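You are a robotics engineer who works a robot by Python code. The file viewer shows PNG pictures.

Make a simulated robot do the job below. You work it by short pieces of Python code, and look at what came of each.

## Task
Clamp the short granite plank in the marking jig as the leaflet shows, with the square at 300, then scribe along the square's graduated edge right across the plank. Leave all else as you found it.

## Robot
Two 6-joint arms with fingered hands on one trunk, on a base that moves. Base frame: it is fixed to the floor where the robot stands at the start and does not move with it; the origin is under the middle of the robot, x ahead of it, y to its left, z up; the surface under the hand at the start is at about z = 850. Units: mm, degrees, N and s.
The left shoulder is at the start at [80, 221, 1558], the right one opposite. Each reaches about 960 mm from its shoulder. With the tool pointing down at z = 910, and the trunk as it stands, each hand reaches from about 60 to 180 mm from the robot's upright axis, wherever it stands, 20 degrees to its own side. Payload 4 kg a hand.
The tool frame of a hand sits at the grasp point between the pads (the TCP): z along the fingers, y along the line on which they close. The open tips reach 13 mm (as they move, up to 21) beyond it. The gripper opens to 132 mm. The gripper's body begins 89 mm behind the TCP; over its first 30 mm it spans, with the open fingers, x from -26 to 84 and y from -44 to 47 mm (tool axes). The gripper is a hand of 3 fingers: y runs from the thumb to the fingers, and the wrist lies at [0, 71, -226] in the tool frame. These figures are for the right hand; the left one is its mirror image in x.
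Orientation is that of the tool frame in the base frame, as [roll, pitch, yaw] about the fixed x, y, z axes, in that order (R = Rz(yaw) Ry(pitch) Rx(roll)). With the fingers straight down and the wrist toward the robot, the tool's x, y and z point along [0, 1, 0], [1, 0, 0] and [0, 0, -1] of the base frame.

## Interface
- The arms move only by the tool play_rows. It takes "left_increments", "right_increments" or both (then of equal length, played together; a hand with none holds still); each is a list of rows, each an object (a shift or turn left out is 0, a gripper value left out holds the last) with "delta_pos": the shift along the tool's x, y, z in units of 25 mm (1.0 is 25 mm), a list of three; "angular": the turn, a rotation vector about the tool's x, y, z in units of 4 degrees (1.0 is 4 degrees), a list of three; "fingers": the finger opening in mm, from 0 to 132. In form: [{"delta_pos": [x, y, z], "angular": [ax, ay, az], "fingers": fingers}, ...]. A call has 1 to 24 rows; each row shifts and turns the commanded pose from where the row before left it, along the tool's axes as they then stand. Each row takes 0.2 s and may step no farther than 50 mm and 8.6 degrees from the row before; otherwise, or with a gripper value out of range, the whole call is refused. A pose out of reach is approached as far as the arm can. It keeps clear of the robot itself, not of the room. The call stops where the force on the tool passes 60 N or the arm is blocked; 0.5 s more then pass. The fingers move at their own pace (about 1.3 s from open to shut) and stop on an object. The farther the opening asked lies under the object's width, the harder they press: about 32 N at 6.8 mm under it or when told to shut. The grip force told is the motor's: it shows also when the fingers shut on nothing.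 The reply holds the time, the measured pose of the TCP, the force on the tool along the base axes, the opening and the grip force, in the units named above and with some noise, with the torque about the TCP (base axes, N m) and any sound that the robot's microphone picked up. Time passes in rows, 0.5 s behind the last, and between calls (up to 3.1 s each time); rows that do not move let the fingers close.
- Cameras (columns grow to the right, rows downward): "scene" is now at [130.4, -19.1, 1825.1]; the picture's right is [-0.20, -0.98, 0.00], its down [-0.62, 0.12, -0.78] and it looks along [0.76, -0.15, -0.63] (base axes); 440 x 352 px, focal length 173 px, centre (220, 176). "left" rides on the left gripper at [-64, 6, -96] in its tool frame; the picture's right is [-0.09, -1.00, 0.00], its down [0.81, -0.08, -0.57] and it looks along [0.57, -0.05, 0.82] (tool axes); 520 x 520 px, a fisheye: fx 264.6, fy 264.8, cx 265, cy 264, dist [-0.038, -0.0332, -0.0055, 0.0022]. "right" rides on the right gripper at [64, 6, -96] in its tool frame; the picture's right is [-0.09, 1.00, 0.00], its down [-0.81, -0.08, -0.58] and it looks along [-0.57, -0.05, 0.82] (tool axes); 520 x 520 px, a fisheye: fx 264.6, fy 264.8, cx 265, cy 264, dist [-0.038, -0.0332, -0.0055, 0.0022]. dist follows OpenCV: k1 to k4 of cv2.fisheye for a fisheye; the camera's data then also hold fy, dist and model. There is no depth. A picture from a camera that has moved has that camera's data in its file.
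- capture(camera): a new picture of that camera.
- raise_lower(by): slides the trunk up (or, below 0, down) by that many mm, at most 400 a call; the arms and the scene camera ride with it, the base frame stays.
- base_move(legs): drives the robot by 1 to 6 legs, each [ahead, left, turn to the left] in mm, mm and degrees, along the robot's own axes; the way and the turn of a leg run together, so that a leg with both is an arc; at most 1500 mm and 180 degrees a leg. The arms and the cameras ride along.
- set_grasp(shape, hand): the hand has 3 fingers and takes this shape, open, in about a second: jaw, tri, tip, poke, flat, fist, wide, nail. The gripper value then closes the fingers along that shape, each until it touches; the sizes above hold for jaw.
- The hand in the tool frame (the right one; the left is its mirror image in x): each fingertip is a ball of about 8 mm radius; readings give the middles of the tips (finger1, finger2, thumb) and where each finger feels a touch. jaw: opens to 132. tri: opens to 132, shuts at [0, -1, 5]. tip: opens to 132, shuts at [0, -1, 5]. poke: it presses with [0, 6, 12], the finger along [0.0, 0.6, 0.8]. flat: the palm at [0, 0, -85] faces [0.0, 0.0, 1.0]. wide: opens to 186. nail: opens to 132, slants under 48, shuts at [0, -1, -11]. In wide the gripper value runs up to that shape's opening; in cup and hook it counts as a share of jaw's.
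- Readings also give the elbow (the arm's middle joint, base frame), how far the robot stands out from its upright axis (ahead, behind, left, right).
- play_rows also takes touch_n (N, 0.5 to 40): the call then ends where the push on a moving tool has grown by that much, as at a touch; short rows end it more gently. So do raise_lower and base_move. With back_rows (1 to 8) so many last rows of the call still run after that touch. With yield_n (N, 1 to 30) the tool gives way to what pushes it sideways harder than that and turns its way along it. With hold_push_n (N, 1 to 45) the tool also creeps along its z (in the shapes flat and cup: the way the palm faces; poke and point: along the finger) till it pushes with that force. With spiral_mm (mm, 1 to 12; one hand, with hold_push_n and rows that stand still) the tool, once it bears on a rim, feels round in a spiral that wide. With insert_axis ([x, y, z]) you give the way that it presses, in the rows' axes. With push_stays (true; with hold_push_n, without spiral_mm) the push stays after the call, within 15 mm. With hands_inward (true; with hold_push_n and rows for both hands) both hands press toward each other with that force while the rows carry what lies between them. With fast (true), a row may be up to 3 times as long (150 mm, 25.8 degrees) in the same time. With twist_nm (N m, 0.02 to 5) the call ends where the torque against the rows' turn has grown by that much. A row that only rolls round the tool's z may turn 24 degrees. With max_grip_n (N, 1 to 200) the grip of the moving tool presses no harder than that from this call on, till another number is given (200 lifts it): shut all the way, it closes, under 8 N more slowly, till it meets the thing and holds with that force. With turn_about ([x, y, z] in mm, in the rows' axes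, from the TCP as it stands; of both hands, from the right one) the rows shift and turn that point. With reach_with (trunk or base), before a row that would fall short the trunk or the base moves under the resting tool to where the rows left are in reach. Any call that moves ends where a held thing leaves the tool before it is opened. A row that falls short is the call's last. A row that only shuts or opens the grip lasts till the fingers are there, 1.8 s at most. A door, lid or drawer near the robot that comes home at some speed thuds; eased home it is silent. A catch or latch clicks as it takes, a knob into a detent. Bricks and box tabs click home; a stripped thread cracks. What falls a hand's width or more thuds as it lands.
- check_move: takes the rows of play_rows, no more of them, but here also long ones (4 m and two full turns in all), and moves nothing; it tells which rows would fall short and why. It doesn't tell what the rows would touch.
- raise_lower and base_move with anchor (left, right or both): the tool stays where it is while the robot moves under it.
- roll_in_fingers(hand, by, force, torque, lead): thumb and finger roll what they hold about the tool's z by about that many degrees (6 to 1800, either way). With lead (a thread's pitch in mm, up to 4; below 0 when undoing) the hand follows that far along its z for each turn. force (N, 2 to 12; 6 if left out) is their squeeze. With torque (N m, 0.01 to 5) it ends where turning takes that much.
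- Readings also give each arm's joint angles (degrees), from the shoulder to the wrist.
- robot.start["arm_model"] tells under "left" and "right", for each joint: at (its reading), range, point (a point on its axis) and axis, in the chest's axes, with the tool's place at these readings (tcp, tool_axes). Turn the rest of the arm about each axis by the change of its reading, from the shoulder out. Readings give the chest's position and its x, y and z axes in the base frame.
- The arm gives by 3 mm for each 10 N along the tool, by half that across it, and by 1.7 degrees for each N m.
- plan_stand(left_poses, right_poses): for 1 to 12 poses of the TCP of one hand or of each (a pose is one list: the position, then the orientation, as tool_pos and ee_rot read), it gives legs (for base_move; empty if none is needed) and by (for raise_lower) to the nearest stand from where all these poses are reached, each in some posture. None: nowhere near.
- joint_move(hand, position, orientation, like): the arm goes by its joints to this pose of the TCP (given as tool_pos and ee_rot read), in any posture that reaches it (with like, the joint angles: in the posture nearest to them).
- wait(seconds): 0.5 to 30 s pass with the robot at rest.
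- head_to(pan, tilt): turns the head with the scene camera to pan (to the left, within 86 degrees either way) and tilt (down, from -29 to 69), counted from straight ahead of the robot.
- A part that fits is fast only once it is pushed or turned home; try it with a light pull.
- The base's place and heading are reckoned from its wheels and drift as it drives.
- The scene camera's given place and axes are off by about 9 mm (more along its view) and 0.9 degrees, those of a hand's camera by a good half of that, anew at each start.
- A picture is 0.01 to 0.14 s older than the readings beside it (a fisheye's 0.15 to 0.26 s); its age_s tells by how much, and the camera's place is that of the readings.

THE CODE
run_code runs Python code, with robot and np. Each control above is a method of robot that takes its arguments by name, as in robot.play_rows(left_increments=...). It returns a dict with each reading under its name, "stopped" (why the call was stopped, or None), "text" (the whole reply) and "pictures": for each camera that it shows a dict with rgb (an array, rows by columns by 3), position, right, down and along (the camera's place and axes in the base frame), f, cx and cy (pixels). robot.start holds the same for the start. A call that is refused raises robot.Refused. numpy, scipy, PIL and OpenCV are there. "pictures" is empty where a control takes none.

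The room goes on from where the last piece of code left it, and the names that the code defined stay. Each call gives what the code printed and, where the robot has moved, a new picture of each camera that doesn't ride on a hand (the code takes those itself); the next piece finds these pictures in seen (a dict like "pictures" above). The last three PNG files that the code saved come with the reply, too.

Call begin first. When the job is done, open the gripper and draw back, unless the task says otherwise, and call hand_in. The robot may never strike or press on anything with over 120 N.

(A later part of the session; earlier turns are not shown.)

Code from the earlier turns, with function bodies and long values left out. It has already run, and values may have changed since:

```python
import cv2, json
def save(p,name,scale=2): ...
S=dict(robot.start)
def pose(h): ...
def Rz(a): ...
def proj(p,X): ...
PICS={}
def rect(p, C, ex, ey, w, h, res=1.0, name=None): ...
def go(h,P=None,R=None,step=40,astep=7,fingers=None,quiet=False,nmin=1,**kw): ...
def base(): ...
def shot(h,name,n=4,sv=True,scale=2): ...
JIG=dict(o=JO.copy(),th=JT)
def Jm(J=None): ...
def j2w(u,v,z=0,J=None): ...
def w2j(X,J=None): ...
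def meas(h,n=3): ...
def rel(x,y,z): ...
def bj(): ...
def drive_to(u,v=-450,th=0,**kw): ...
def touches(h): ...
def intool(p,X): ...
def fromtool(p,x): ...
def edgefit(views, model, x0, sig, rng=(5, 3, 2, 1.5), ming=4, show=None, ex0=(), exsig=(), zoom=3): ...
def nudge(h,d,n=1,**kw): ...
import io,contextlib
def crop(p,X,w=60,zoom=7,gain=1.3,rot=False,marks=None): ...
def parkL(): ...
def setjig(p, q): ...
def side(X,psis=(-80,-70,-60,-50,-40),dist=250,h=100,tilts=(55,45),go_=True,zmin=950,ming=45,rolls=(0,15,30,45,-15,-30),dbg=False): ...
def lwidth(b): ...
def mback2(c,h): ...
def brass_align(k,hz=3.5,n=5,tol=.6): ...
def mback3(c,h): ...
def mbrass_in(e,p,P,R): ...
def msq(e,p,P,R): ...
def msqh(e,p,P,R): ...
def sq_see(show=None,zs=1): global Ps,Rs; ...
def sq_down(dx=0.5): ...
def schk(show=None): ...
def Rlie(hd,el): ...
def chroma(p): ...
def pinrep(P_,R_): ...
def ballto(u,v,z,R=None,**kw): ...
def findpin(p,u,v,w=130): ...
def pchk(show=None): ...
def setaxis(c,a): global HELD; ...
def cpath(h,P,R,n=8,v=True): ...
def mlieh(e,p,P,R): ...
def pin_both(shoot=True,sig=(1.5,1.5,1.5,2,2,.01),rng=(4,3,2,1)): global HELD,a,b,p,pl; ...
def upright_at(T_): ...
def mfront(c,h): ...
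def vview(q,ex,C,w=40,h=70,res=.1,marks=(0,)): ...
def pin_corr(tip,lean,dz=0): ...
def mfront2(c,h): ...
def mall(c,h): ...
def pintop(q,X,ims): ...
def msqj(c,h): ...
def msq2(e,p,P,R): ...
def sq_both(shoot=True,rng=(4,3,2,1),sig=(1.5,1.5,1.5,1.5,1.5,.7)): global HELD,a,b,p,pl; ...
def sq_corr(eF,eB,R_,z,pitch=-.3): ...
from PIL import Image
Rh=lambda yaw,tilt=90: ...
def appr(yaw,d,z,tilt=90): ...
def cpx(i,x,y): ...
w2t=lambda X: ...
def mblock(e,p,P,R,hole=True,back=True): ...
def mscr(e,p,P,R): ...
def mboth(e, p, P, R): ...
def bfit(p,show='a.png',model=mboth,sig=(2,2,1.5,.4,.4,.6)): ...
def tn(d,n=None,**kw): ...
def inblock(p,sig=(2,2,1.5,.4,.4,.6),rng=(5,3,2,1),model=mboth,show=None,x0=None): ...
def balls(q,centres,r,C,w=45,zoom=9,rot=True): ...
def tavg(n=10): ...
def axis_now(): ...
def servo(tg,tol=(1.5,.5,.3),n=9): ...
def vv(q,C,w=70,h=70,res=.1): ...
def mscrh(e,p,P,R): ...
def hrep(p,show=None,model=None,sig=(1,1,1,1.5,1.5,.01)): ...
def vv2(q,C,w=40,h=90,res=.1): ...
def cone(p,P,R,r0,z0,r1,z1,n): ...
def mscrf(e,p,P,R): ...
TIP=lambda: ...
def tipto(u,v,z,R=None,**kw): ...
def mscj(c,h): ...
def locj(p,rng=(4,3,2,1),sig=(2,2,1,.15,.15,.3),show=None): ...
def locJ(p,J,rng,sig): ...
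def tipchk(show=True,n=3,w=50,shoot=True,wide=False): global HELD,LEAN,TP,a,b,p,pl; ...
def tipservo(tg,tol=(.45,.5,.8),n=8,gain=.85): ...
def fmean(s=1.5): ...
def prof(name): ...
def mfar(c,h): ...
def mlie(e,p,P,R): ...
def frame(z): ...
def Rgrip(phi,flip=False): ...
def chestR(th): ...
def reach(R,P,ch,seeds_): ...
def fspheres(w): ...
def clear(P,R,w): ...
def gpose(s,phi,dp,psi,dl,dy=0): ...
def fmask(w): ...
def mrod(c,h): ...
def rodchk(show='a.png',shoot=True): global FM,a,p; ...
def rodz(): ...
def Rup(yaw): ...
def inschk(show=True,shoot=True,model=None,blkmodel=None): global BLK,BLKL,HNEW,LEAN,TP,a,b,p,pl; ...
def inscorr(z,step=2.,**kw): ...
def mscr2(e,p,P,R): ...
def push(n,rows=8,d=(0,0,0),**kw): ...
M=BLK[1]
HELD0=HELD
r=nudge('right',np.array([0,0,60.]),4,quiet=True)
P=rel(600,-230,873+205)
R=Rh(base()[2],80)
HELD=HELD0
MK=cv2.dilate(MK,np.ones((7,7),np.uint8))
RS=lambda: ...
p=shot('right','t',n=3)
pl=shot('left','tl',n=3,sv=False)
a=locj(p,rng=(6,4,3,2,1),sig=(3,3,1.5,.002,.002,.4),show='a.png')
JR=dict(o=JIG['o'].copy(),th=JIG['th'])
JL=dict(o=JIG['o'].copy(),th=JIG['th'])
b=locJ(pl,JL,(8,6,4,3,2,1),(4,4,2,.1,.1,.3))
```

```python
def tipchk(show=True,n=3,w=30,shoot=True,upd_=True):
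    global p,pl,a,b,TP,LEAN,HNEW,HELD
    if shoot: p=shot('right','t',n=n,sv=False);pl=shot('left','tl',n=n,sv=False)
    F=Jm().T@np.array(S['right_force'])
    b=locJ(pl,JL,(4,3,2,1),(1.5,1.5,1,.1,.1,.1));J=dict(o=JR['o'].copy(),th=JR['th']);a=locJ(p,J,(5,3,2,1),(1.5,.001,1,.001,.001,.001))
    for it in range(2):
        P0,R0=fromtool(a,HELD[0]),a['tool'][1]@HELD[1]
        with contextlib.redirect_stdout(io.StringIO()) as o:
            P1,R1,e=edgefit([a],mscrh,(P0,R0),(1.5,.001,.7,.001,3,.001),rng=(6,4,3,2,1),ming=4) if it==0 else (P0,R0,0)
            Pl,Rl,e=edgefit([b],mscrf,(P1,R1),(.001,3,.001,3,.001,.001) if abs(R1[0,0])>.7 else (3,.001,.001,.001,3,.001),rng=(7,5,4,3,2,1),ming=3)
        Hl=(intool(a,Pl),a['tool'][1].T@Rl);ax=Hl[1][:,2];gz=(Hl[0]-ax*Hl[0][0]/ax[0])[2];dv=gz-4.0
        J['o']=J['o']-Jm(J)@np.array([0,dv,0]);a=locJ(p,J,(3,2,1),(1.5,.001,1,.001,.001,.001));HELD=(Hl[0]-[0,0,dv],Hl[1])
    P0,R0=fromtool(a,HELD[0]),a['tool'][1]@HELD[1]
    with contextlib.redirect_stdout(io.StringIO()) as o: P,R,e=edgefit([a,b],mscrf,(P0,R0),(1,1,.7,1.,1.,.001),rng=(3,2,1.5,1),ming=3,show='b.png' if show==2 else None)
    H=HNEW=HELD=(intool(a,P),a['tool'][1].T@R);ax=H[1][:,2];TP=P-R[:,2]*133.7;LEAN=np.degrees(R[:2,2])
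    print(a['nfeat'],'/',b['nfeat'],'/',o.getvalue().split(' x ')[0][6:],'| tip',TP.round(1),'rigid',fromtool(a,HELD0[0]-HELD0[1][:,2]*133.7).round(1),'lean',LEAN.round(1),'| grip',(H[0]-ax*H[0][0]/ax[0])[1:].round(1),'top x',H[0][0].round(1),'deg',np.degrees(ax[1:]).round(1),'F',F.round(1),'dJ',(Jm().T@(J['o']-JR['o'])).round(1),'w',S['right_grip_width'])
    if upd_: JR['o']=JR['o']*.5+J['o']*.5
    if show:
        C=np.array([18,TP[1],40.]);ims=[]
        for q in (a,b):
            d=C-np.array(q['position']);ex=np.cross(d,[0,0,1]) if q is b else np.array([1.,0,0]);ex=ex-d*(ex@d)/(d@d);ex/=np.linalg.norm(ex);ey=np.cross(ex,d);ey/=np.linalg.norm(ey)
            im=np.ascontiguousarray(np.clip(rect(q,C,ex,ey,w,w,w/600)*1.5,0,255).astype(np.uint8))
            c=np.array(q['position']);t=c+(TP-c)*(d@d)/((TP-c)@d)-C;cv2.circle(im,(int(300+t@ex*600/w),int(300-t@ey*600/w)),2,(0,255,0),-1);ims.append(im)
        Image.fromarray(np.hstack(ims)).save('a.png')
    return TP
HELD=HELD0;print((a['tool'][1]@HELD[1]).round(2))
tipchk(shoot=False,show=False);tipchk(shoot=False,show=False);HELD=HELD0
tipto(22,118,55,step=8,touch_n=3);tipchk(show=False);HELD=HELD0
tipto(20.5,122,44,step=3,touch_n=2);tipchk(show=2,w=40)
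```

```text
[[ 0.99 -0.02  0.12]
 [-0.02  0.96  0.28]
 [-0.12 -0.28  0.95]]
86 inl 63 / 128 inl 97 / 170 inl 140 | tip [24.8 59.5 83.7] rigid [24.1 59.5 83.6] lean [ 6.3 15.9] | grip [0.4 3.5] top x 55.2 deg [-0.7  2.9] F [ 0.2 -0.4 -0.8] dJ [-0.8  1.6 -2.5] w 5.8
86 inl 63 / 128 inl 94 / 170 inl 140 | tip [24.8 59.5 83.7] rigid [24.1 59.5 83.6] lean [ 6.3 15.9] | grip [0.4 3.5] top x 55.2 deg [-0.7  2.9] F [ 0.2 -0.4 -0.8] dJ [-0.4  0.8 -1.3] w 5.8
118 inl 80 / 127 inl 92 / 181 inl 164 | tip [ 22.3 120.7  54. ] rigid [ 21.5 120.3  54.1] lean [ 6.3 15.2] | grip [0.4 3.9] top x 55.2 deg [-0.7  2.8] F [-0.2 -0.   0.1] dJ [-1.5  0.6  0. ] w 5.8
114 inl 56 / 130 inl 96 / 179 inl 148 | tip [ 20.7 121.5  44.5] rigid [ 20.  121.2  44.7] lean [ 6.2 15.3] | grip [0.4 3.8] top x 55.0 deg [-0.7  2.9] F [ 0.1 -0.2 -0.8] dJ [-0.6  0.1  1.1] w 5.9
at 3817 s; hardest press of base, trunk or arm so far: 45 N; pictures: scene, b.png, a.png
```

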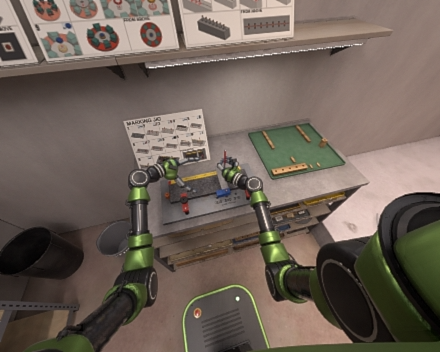

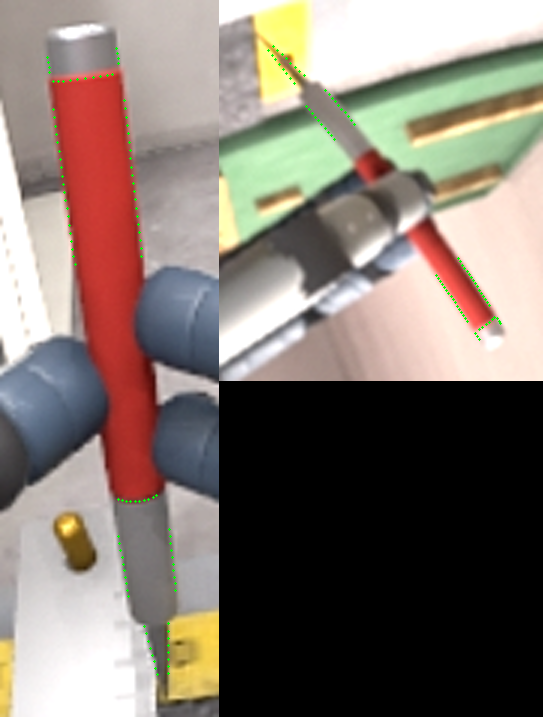

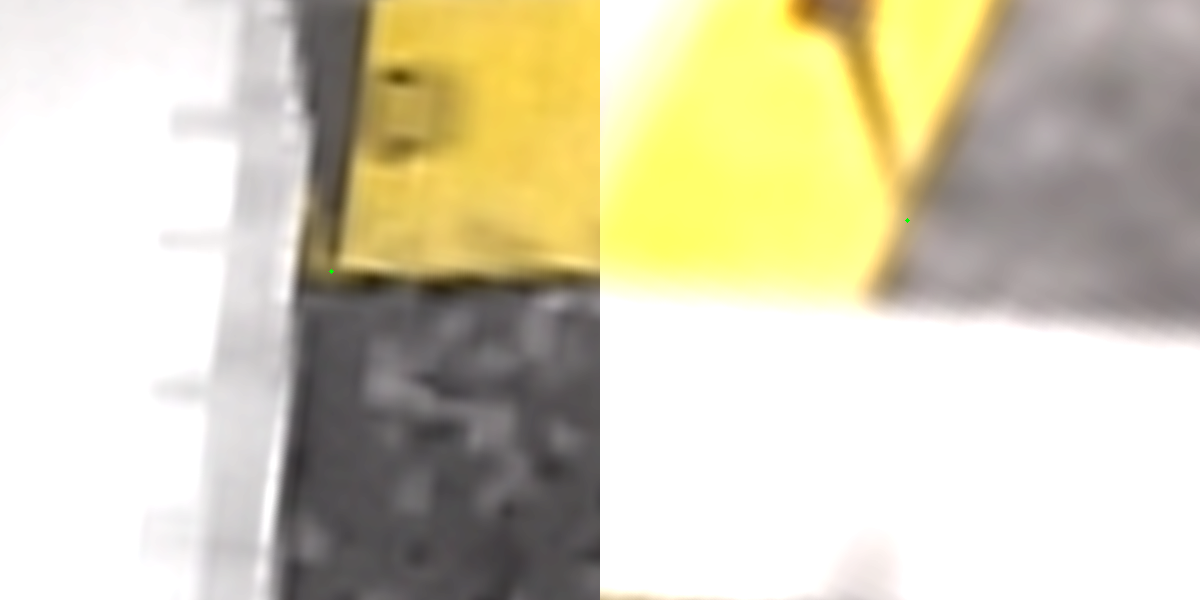

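```python
def tipservo(tg,tol=(.5,.5,.9),n=8,gain=.85):
    for i in range(n):
        d=np.array(tg)-TP
        if (np.abs(d)<tol).all(): return True
        r=nudge('right',Jm()@(d*gain),max(1,int(np.abs(d).max()/1.5)),quiet=True,touch_n=2);tipchk(show=False)
        if r['stopped']: print('touch');break
tipservo([19.3,124.0,40.0]);F0=fmean(3);print(F0)
r=nudge('right',Jm()@np.array([-.3,0,-5.]),10,quiet=True,touch_n=1.5);tipchk();print(fmean(2)-F0);touches('right')
```

```text
112 inl 65 / 124 inl 94 / 181 inl 164 | tip [ 19.9 123.9  41.1] rigid [ 19.2 124.1  41. ] lean [ 6.2 15.3] | grip [0.5 3.4] top x 55.2 deg [-0.6  2.9] F [ 0.2  0.  -0.6] dJ [0.4 0.1 0.5] w 5.9
114 inl 64 / 127 inl 97 / 181 inl 161 | tip [ 19.1 124.3  40.1] rigid [ 18.3 124.4  40.1] lean [ 6.3 15.3] | grip [0.5 3.6] top x 55.2 deg [-0.7  2.9] F [-0.2  0.9 -1. ] dJ [-0.1  0.4  1.1] w 5.9
[-0.69 -0.11 -1.2 ]
109 inl 62 / 126 inl 95 / 180 inl 164 | tip [ 18.4 121.8  34.7] rigid [ 17.6 122.2  34.5] lean [ 6.3 15.8] | grip [0.4 3.2] top x 55.1 deg [-0.7  2.9] F [ 0.4 -1.4 -0.2] dJ [ 1.1 -0.2 -0.9] w 5.6
[1.59 0.85 1.  ]
right_touch [[11.0, 4.5, 3.3], [-12.6, 5.7, 3.7], [0.1, -4.5, 2.9]]
at 3836 s; hardest press of base, trunk or arm so far: 45 N; pictures: scene, a.png
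```

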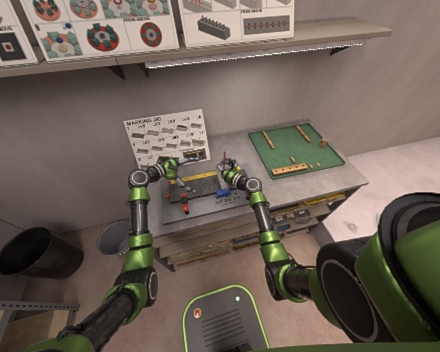

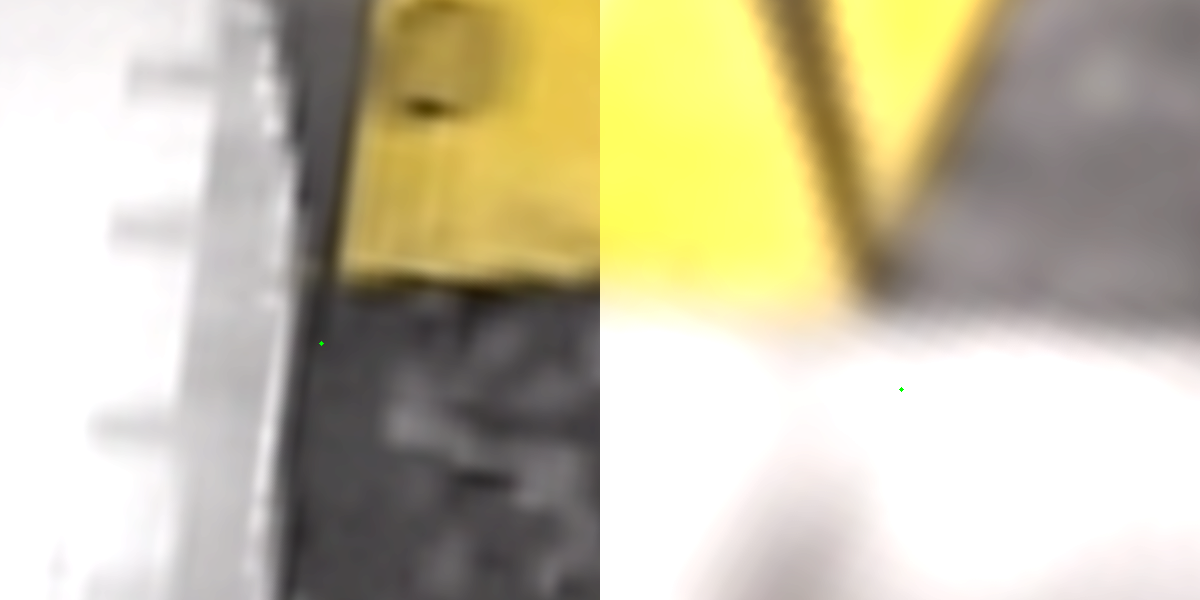

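```python
def stroke(n,d,rows,**kw):
    r=push(n,rows,Jm()@np.array(d,float),**kw);print('stroke',n,d,r['stopped'],'F',(Jm().T@np.array(S['right_force'])).round(1),'T',(Jm().T@np.array(S['right_torque'])).round(2),[l for l in r['text'].split('\n') if 'sound' in l.lower() or 'hear' in l.lower()]);return r
r=stroke(3,[-2,0,0],5);r=stroke(3,[0,-15,0],12);tipchk(w=50);print(fmean(2));touches('right')
```

```text
stroke 3 [-2, 0, 0] None F [0.6 0.5 2.3] T [ 0.04 -0.04  0.04] []
stroke 3 [0, -15, 0] None F [0.4 1.3 3.3] T [ 0.04 -0.    0.01] []
97 inl 48 / 134 inl 110 / 174 inl 143 | tip [ 18.1 108.5  36.3] rigid [ 17.  107.2  36.5] lean [ 5.9 14.8] | grip [0.3 3.6] top x 55.3 deg [-1.1  1.9] F [0.5 0.4 2.2] dJ [-1.5  0.4 -2.9] w 5.6
[0.55 1.   1.  ]
right_touch [[10.4, 4.5, 2.7], [-12.3, 6.6, 3.9], [0.1, -4.8, 3.3]]
at 3845 s; hardest press of base, trunk or arm so far: 45 N; pictures: scene, a.png
```

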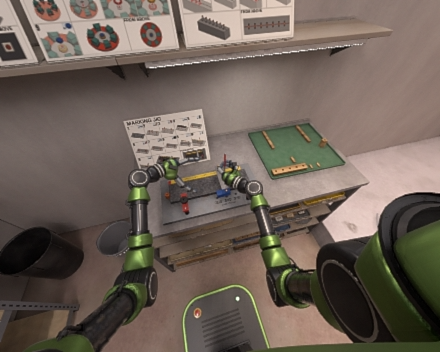

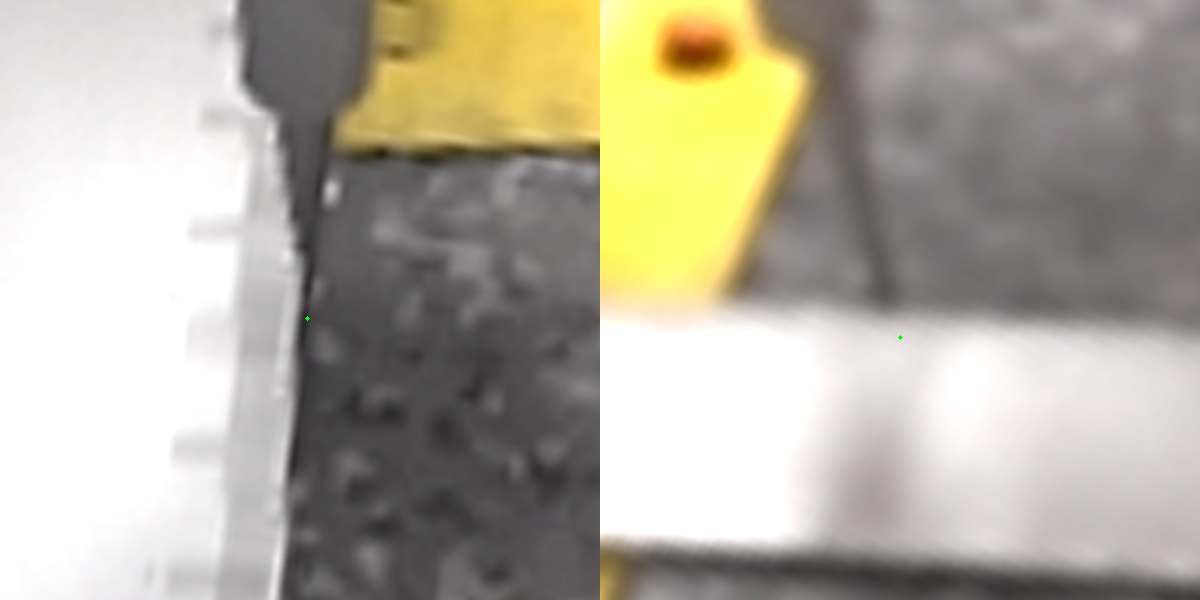

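```python
def liftoff(z=14):
    nudge('right',Jm()@np.array([0,0,6.]),3,quiet=True);nudge('right',Jm()@np.array([3,0,z-6.]),3,quiet=True)
def lineview(name='a.png',vc=105,h=60,res=.07,n=6):
    global p,a
    p=shot('right','t',n=n,sv=False);J=dict(o=JR['o'].copy(),th=JR['th']);a=locJ(p,J,(5,3,2,1),(1.5,1,1,.001,.001,.001))
    im=np.ascontiguousarray(np.clip(rect(a,np.array([20,vc,36.6]),np.array([0,-1.,0]),np.array([1.,0,0]),h,24,res)*1.5,0,255).astype(np.uint8))
    for v in range(0,150,5):
        c=int((h/2-(v-vc))/res);cv2.line(im,(c,0),(c,10),(0,255,255),1)
        if v%10==0: cv2.putText(im,str(v),(c-10,24),0,.4,(0,255,255),1)
    for u in range(10,32,2):
        y=int((12-(u-20))/res);cv2.line(im,(0,y),(10,y),(0,255,255),1);cv2.putText(im,str(u),(12,y+4),0,.35,(0,255,255),1)
    if name: Image.fromarray(im).save(name)
    return im
liftoff();nudge('right',Jm()@np.array([16,8,0.]),4,quiet=True);lineview();save(p,'b.png')
```

```text
at 3851 s; hardest press of base, trunk or arm so far: 45 N; pictures: scene, a.png, b.png
```

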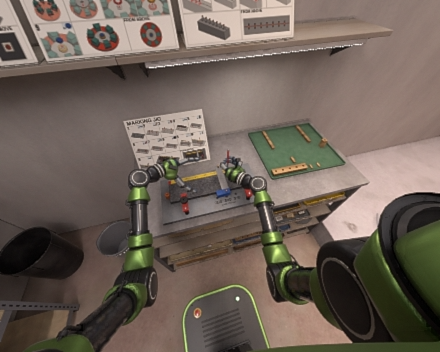

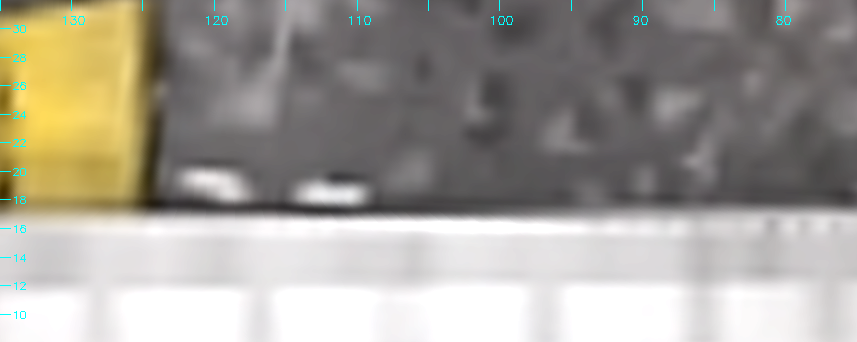

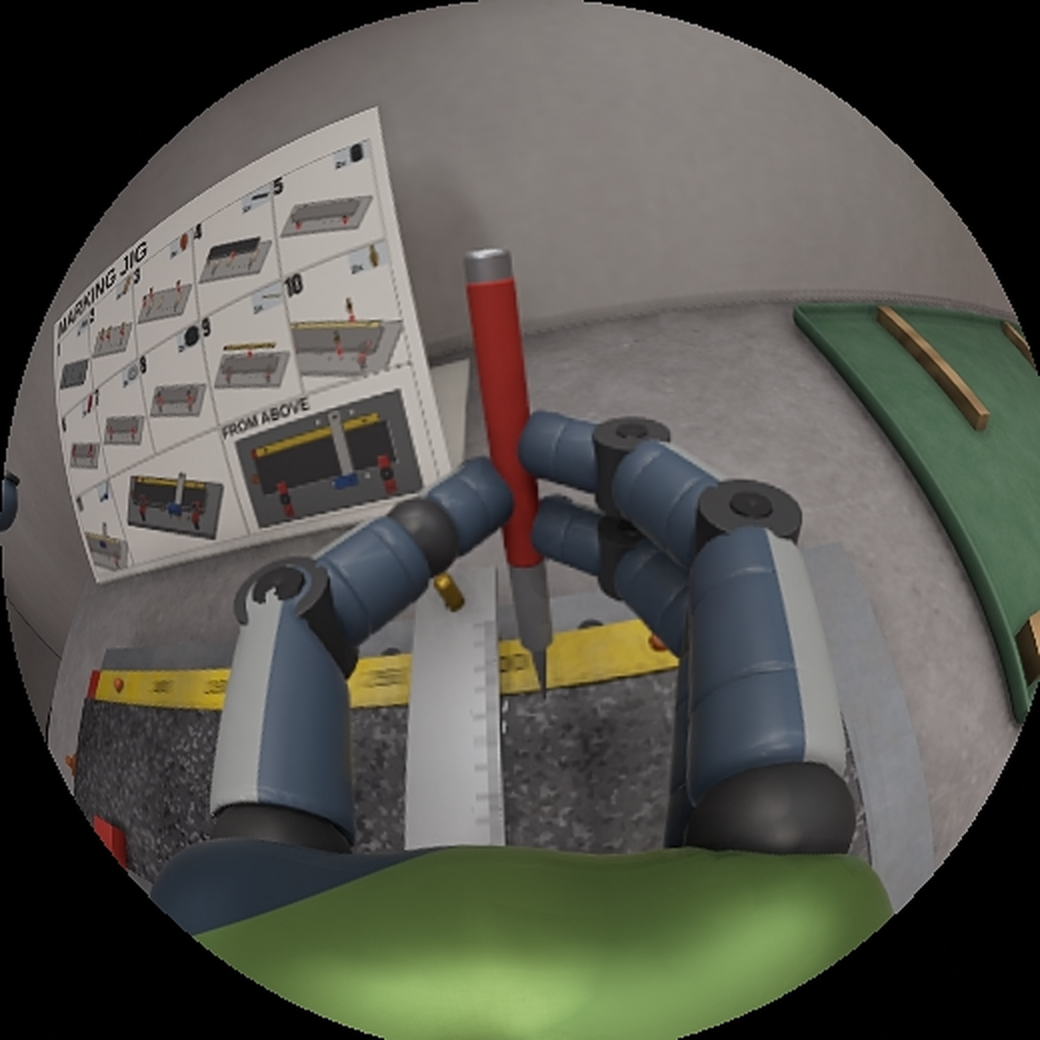

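```python
tavg(6);print(S['right_grip_force']);pnow=p;tipchk(show=False);
Image.fromarray(np.hstack([cv2.resize(q['rgb'][190:300,210:320],None,fx=5,fy=5,interpolation=cv2.INTER_CUBIC) for q in (PICS['sp'],pnow,p)])).save('a.png')
```

```text
touch [[11.1, 5.1, 3.4], [-12.2, 5.2, 3.7], [0.4, -4.1, 2.9]] 6 
tips  [[12.1, 8.5, 3.2], [-12.0, 9.3, 4.2], [0.5, -8.3, 3.4]] 
F [-0.28  0.23 -0.18  0.    0.01  0.  ] w 5.4
30.2
111 inl 61 / 123 inl 109 / 177 inl 151 | tip [ 36.7 115.   49.9] rigid [ 35.6 114.5  50. ] lean [ 5.9 15.4] | grip [0.2 3.5] top x 55.2 deg [-1.1  2.4] F [-0.9 -0.2 -0.5] dJ [-1.7  0.3  1.2] w 5.4
at 3857 s; hardest press of base, trunk or arm so far: 45 N; pictures: scene, a.png
```

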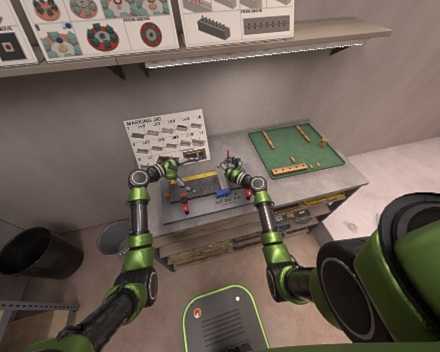

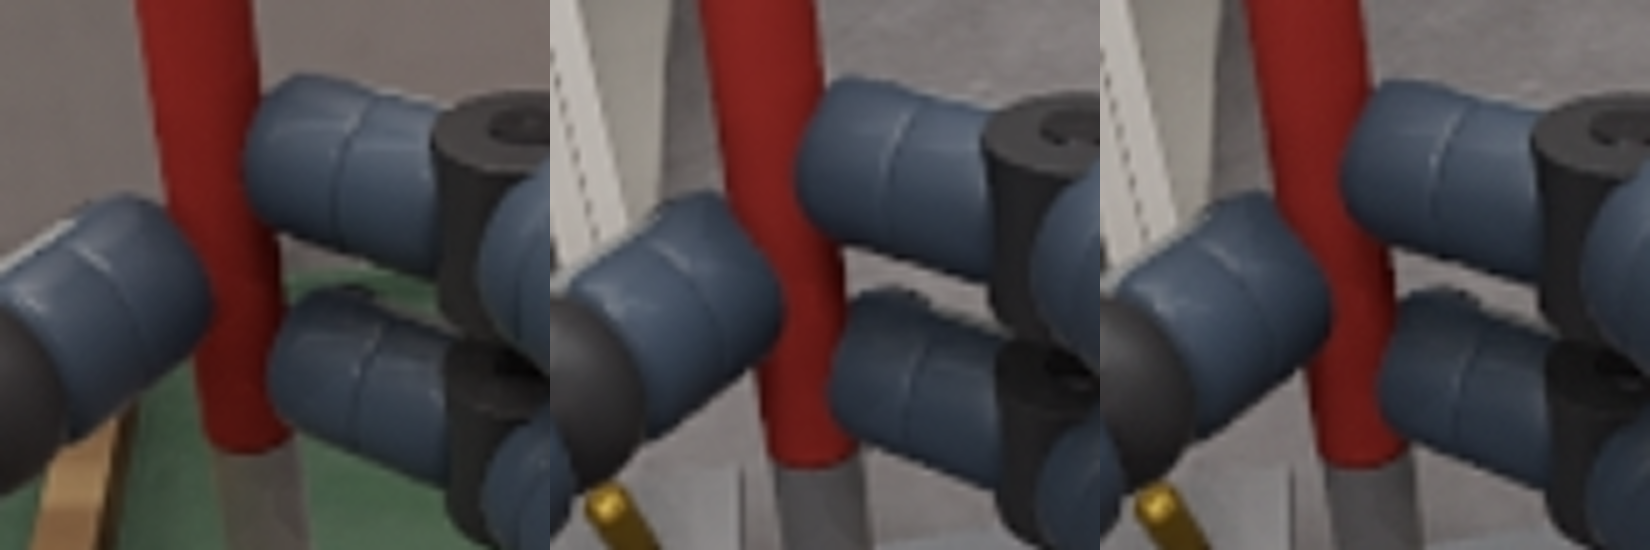

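```python
HELD0=HELD
tipto(20.5,124.5,43,step=4,touch_n=2);tipchk(show=False)
tipservo([19.0,124.8,39.8],tol=(.6,.6,1.))
r=nudge('right',Jm()@np.array([-.6,0,-4.5]),10,quiet=True,touch_n=1.5);tipchk();print(fmean(2));touches('right');print(S['right_fingertips'])
```

```text
105 inl 58 / 126 inl 111 / 175 inl 142 | tip [ 21.  124.2  43.3] rigid [ 21.3 124.7  43.5] lean [ 6.  15.3] | grip [0.2 3.5] top x 54.8 deg [-1.   2.8] F [-0.2 -0.  -0.3] dJ [ 0.3  0.4 -0.5] w 5.5
109 inl 65 / 123 inl 105 / 163 inl 140 | tip [ 19.3 126.2  41.6] rigid [ 19.9 125.9  41.6] lean [ 6.2 15.4] | grip [0.1 4.4] top x 55.2 deg [-0.8  2.8] F [-0.5 -0.1 -0.9] dJ [-0.5 -0.6 -1. ] w 5.5
113 inl 57 / 132 inl 105 / 178 inl 155 | tip [ 16.4 124.5  38.1] rigid [ 16.9 125.1  38.4] lean [ 6.2 15.4] | grip [0.2 3.5] top x 54.7 deg [-0.8  2.8] F [-0.3  0.5 -0.3] dJ [0.7 0.6 1. ] w 5.5
105 inl 59 / 134 inl 109 / 165 inl 139 | tip [ 18.  125.8  41.5] rigid [ 18.6 125.6  41.4] lean [ 6.2 15.4] | grip [0.1 4.3] top x 55.2 deg [-0.8  2.9] F [-0.3 -0.2 -1. ] dJ [ 1.1 -0.1 -1.3] w 5.5
103 inl 55 / 133 inl 109 / 164 inl 138 | tip [ 19.9 124.6  39.8] rigid [ 20.5 124.   39.8] lean [ 6.2 15.4] | grip [0.1 4.6] top x 55.2 deg [-0.8  2.8] F [ 0.6  0.3 -0.8] dJ [ 0.2 -0.5  0.4] w 5.5
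113 inl 60 / 134 inl 104 / 170 inl 151 | tip [ 18.5 124.5  38. ] rigid [ 19.  124.9  38.6] lean [ 6.2 15.4] | grip [0.2 3.8] top x 54.4 deg [-0.8  2.8] F [-0.7 -0.1 -0.6] dJ [ 1.7 -0.1  1.2] w 5.5
102 inl 55 / 137 inl 106 / 171 inl 142 | tip [ 19.4 124.7  39. ] rigid [ 20.1 124.7  40.1] lean [ 6.2 15.4] | grip [0.2 4.3] top x 54.0 deg [-0.8  2.8] F [ 0.1  0.  -0.8] dJ [-0.5  0.  -1.7] w 5.3
110 inl 57 / 123 inl 104 / 171 inl 154 | tip [ 18.2 124.3  35.3] rigid [ 18.7 124.8  36. ] lean [ 6.1 15.6] | grip [0.2 4. ] top x 54.3 deg [-0.8  3. ] F [ 0.5 -0.  -1.4] dJ [ 0.7  0.  -0.1] w 5.3
[-0.77  0.39 -0.1 ]
right_touch [[10.7, 4.8, 3.4], [-12.8, 4.5, 2.7], [-0.8, -4.5, 3.5]]
[[11.5, 7.3, 3.1], [-12.0, 9.3, 4.2], [0.5, -8.3, 3.4]]
at 3892 s; hardest press of base, trunk or arm so far: 45 N; pictures: scene, a.png
```

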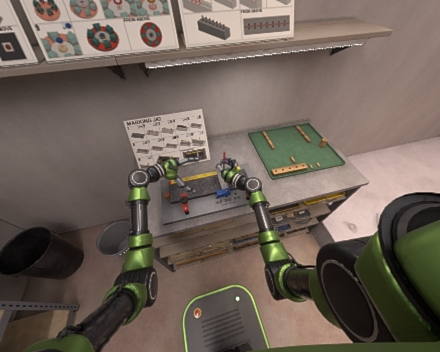

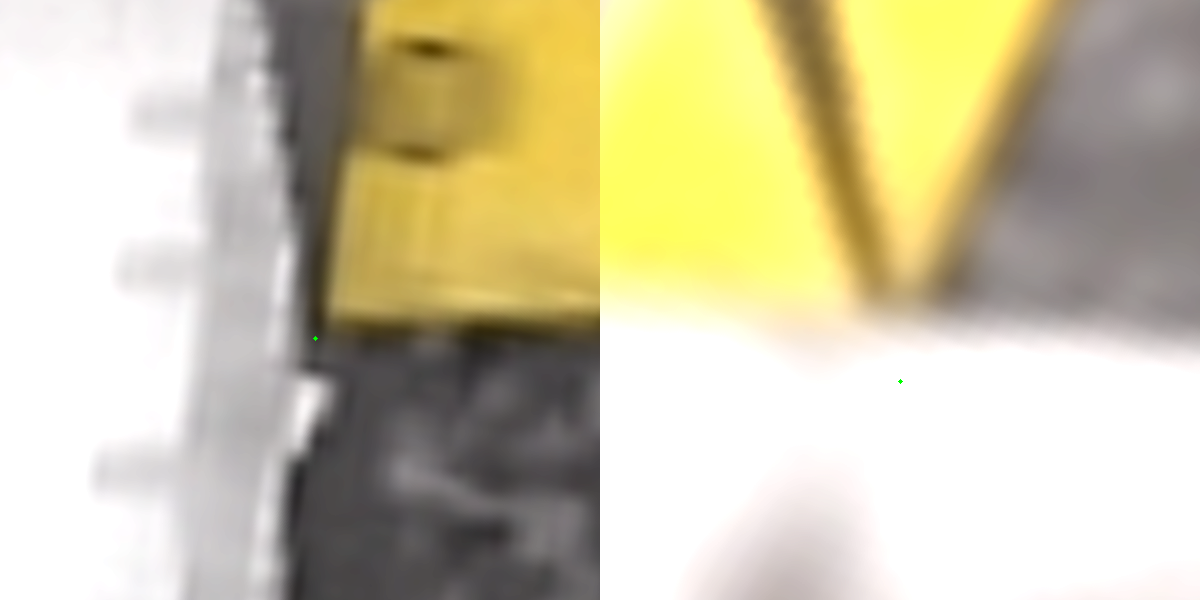

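```python
r=stroke(2,[-2.5,0,0],6);tipchk();print(fmean(2));touches('right');print(S['right_fingertips'])
```

```text
stroke 2 [-2.5, 0, 0] None F [ 0.6  0.3 -0.4] T [ 0.02 -0.03 -0.01] []
75 inl 42 / 137 inl 104 / 165 inl 149 | tip [ 14.  123.4  33. ] rigid [ 13.8 122.7  34. ] lean [ 5.6 14.6] | grip [0.2 3.9] top x 54.4 deg [-1.3  2. ] F [-0.3  0.2  0.5] dJ [ 1.8  0.7 -1.8] w 5.3
[ 0.56 -0.32 -0.6 ]
right_touch [[10.3, 4.8, 2.6], [-12.0, 6.1, 2.8], [0.0, -4.0, 3.5]]
[[11.5, 7.3, 3.1], [-12.0, 9.3, 4.2], [0.5, -8.3, 3.4]]
at 3899 s; hardest press of base, trunk or arm so far: 45 N; pictures: scene, a.png
```

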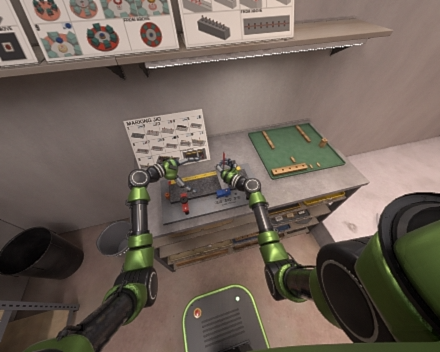

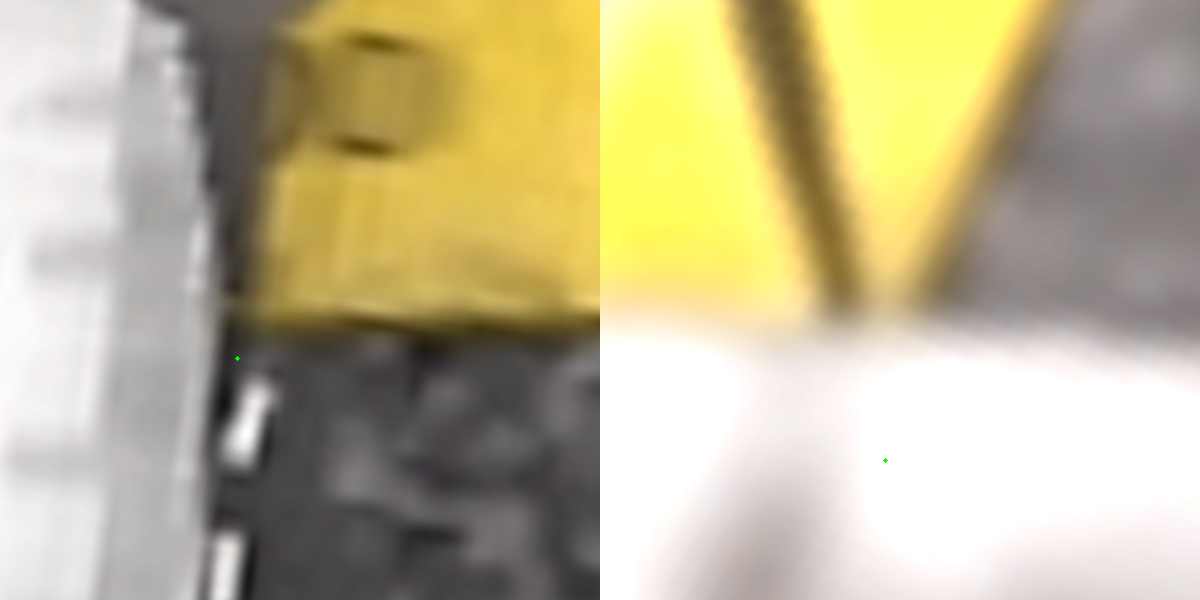

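```python
nudge('right',Jm()@np.array([1.5,1.,5.]),4,quiet=True);nudge('right',Jm()@np.array([3,0,10.]),4,quiet=True);nudge('right',Jm()@np.array([16,-6,0.]),4,quiet=True)
JR['o']=JR['o']+Jm()@np.array([-.9,0,.9]);lineview();save(p,'b.png');tavg(4);print(a['nfeat'])
```

```text
touch [[11.0, 4.7, 3.4], [-12.1, 5.0, 3.2], [0.2, -4.1, 2.7]] 4 
tips  [[11.5, 7.3, 3.1], [-12.0, 9.3, 4.2], [0.5, -8.3, 3.4]] 
F [ 0.15  0.15 -0.55 -0.    0.01  0.01] w 5.4
110 inl 60
at 3907 s; hardest press of base, trunk or arm so far: 45 N; pictures: scene, a.png, b.png
```

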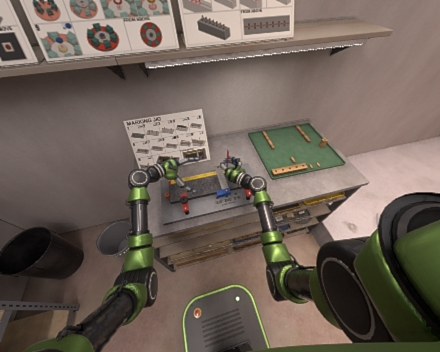

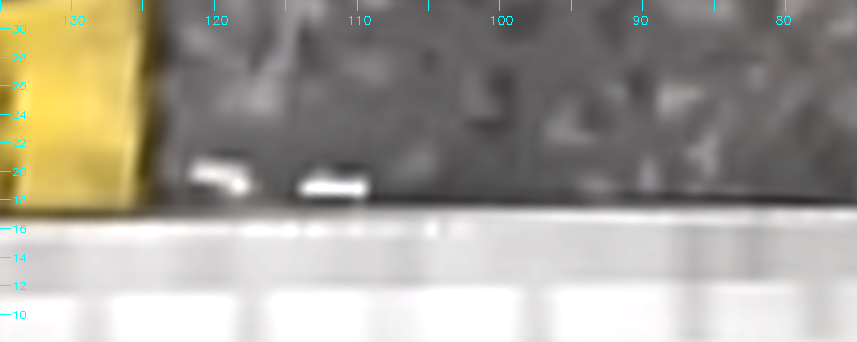

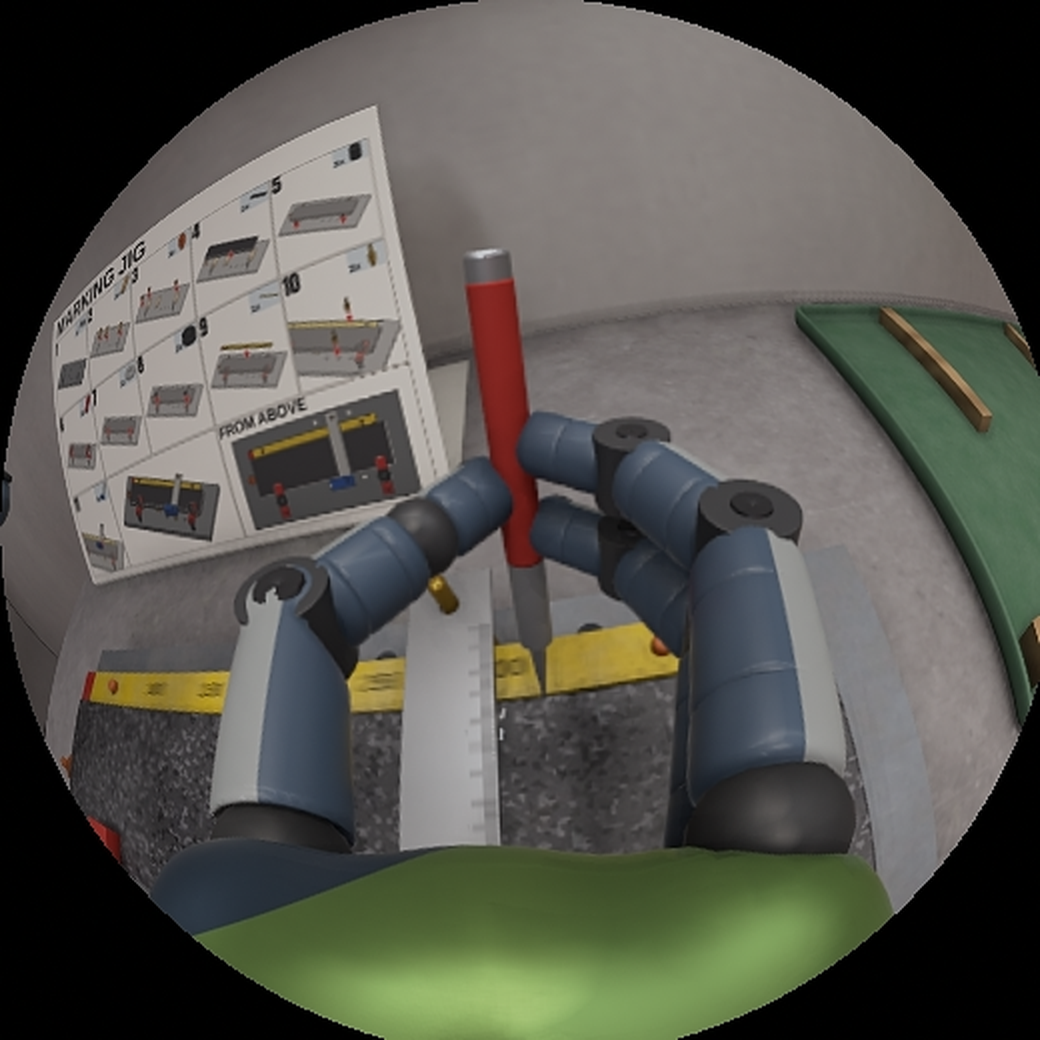

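```python
HELD=HELD0
tipto(20.5,123.3,43,step=4,touch_n=2);tipchk(show=False)
tipservo([19.0,123.6,39.5],tol=(.8,.45,1.3))
r=nudge('right',Jm()@np.array([-.5,0,-4.5]),10,quiet=True,touch_n=1.5);tipchk(upd_=False);print(fmean(2))
```

```text
92 inl 44 / 128 inl 105 / 173 inl 131 | tip [ 17.4 120.1  49.2] rigid [ 17.9 120.1  49.2] lean [ 6.2 15.2] | grip [0.2 3.9] top x 55.2 deg [-0.8  2.6] F [-0.1 -0.4 -0.4] dJ [ 2.1  1.1 -3.1] w 5.4
86 inl 37 / 125 inl 104 / 178 inl 137 | tip [ 19.1 124.2  40.6] rigid [ 19.7 124.   40.6] lean [ 6.2 15.2] | grip [0.2 3.9] top x 55.2 deg [-0.7  2.6] F [ 1.  -0.5 -1.5] dJ [ 1.4 -0.3 -1.2] w 5.4
104 inl 45 / 127 inl 106 / 169 inl 133 | tip [ 24.  124.5  37.8] rigid [ 24.4 124.2  37.9] lean [ 6.1 15.2] | grip [0.2 4.1] top x 55.1 deg [-0.8  2.6] F [-0.4  0.5 -0.6] dJ [-2.6 -0.3  1. ] w 5.4
106 inl 45 / 124 inl 103 / 172 inl 139 | tip [ 19.8 123.2  39.3] rigid [ 20.1 123.   39.3] lean [ 6.1 15.2] | grip [0.2 3.9] top x 55.1 deg [-0.9  2.6] F [-0.9  0.5 -0.6] dJ [-2.4 -0.2  1.3] w 5.4
106 inl 57 / 128 inl 112 / 160 inl 134 | tip [ 18.7 125.   35.4] rigid [ 17.8 123.8  35.7] lean [ 5.9 14.9] | grip [1.2 4.6] top x 55.3 deg [-1.   2.3] F [0.3 0.2 0. ] dJ [-0.5 -0.7  0.6] w 5.5
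[ 0.36  1.57 -0.9 ]
at 3932 s; hardest press of base, trunk or arm so far: 45 N; pictures: scene, a.png
```

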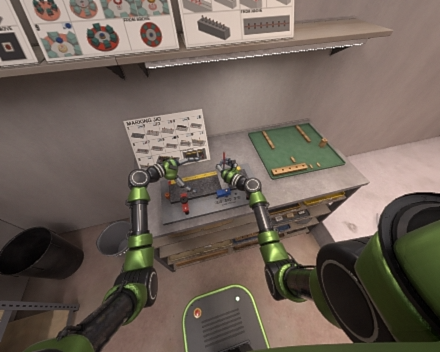

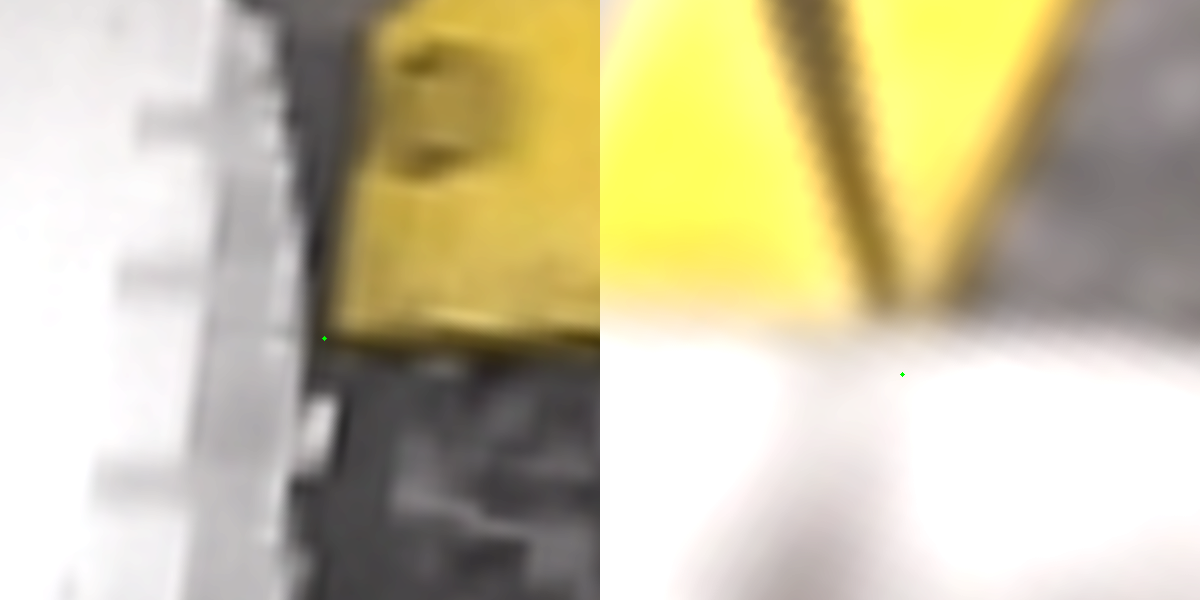

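```python
def tipL(n=3):
    # point from the left camera alone, u taken from the arm's readings
    global pl,b
    pl=shot('left','tl',n=n,sv=False);F=meas('right',2);J0=dict(o=JIG['o'].copy(),th=JIG['th']);b=locJ(pl,JL,(3,2,1),(1,1,1,.05,.05,.05));JIG.update(J0)
    P,R=pose('right');M=Jm(JR);P0=w2j(P+R@HELD0[0],JR);R0=M.T@R@HELD0[1]
    with contextlib.redirect_stdout(io.StringIO()) as o: P1,R1,e=edgefit([b],mscrf,(P0,R0),(.001,3,2,2,.001,.001),rng=(5,4,3,2,1),ming=3)
    t=P1-R1[:,2]*133.7;print('L tip',t.round(1),'lean v',np.degrees(R1[1,2]).round(1),'rigid',(P0-R0[:,2]*133.7).round(1),o.getvalue().split(' x ')[0][6:],'F',(M.T@np.array(S['right_force'])).round(1));return t
JR=dict(o=np.array([517.0,153.3,873.2]),th=-8.79)
for k in ('t',): print(w2j(pose('right')[0],JR),a['tool'][0])
JR['o']=pose('right')[0]-Jm(JR)@a['tool'][0];JIG['o']=JR['o'].copy();JIG['th']=JR['th'];print(JR)
t=tipL()
nudge('right',Jm()@np.array([.7,.5,5.]),4,quiet=True);t=tipL()
```

```text
[ 23.89 142.63 109.2 ] [ 25.55 140.93 111.81]
{'o': array([518.93, 154.69, 870.59]), 'th': -8.79}
L tip [ 18.1 125.4  38.5] lean v 15.6 rigid [ 17.8 123.8  35.7] 75 inl 66 F [-0.7  0.8 -1. ]
L tip [ 17.3 118.7  39.4] lean v 19.8 rigid [ 17.4 125.1  40.1] 77 inl 70 F [ 0.1  0.1 -0.8]
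at 3938 s; hardest press of base, trunk or arm so far: 45 N; pictures: scene
```

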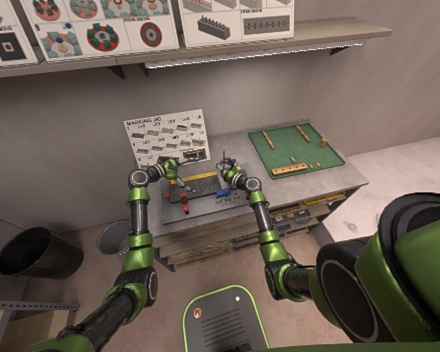

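```python
JR['o'][2]=873.4;JIG['o']=JR['o'].copy();HELD=HELD0
TIP0=HELD0[0]-HELD0[1][:,2]*133.7
def tipR(n=3):
    meas('right',n);P,R=pose('right');return w2j(P+R@TIP0,JR)
def tipview(name='a.png',n=4,extra=True):
    global p,pl
    p=shot('right','t',n=n,sv=False);pl=shot('left','tl',n=n,sv=False);u=proj(p,fromtool(p,TIP0));x,y=int(u[0]),int(u[1])
    im=np.ascontiguousarray(cv2.resize(np.clip(p['rgb'][y-25:y+25,x-25:x+25]*1.6,0,255).astype(np.uint8),None,fx=12,fy=12,interpolation=cv2.INTER_CUBIC));cv2.circle(im,(int((u[0]-x+25.5)*12),int((u[1]-y+25.5)*12)),2,(0,255,0),-1)
    J0=dict(o=JIG['o'].copy(),th=JIG['th']);b=locJ(pl,JL,(3,2,1),(1,1,1,.05,.05,.05));JIG.update(J0);t=w2j(fromtool(p,TIP0),JR)
    vc=round(t[1]/5)*5;i2=np.ascontiguousarray(np.clip(rect(b,np.array([18.3,vc,48.]),np.array([0,-1.,0]),[0,0,1],30,30,.05)*1.2,0,255).astype(np.uint8))
    for v in range(vc-14,vc+15,2): c=int((15-(v-vc))/.05);cv2.line(i2,(c,int((63-36.6)/.05)-8),(c,int((63-36.6)/.05)+8),(255,0,0),1);cv2.putText(i2,str(v),(c-12,560),0,.35,(255,0,0),1)
    Image.fromarray(np.hstack([im,i2])).save(name);print('rigid tip',t.round(1));return t
t=tipR();print(t)
nudge('right',Jm()@(np.array([19.3,116.5,41.5])-t),4,quiet=True,touch_n=2);t=tipR();print(t,fmean(3))
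r=nudge('right',Jm()@np.array([19-t[0],0,-8.]),20,quiet=True,touch_n=1.5);print(tipR(),fmean(3));tipview()
```

```text
[ 17.44 125.06  37.28]
[ 20.18 116.34  41.41] [-1.12  0.03 -0.2 ]
   > stopped in row 20 (right hand): the force on the tool changed by as much as was asked; the commanded pose now lies on the row's line, as far along as the tool got
[ 19.41 114.6   35.01] [-0.2  -0.03  0.  ]
rigid tip [ 19.4 114.6  35. ]
at 3959 s; hardest press of base, trunk or arm so far: 45 N; pictures: scene, a.png
```

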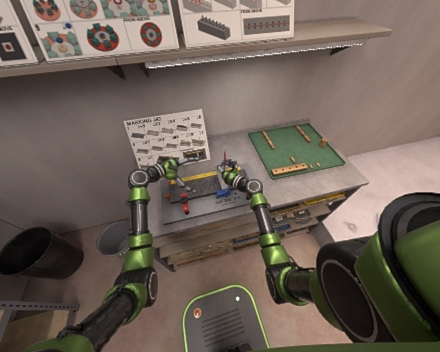

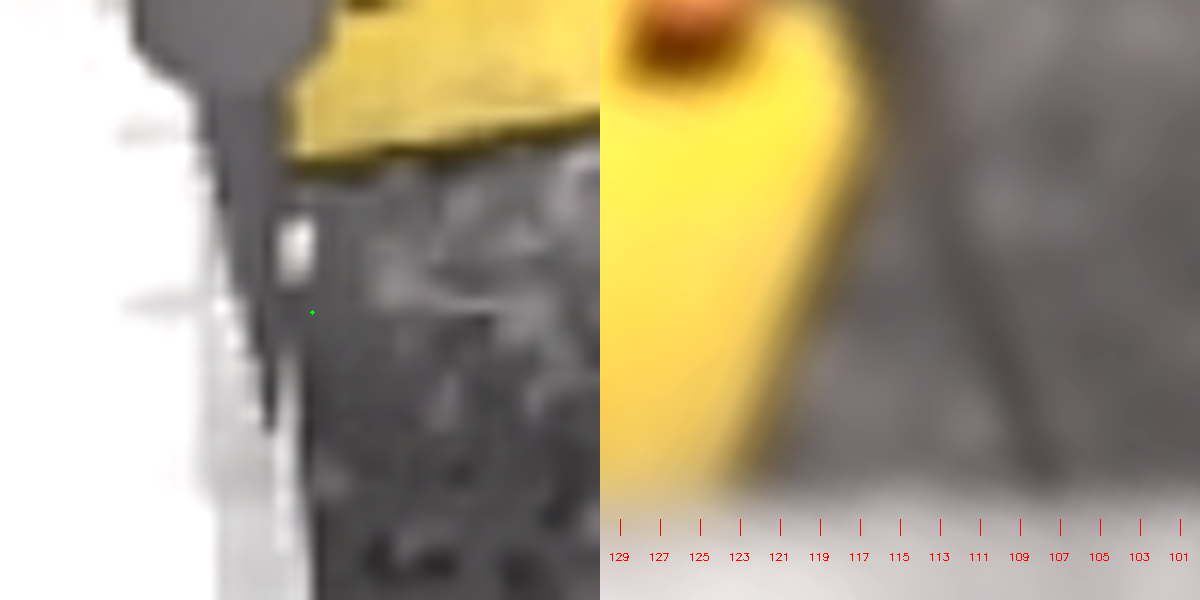

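```python
tavg(4);save(p,'b.png');Hs=HELD;hrep(p,model=mscrf,sig=(1,1,1,4,4,.01));print(TIP());HELD=Hs
Image.fromarray(np.hstack([cv2.resize(q['rgb'][190:300,210:320],None,fx=5,fy=5,interpolation=cv2.INTER_CUBIC) for q in (pnow,p)]+[cv2.resize(crop(pl,pose('right')[0],35,zoom=8,rot=True),(550,550))])).save('a.png')
```

```text
touch [[10.8, 5.2, 4.3], [-11.2, 5.5, 3.1], [0.1, -4.3, 2.8]] 4 
tips  [[11.5, 7.5, 3.0], [-12.0, 8.3, 3.0], [0.1, -6.3, 2.8]] 
F [-0.03 -0.42 -0.12 -0.01 -0.01  0.  ] w 4.8
top [54.76  0.72 10.92] at grip [0.   0.28 2.82] lean y,z deg [0.46 8.38]
[-77.5   -0.36  -8.63]
at 3961 s; hardest press of base, trunk or arm so far: 45 N; pictures: scene, b.png, a.png
```

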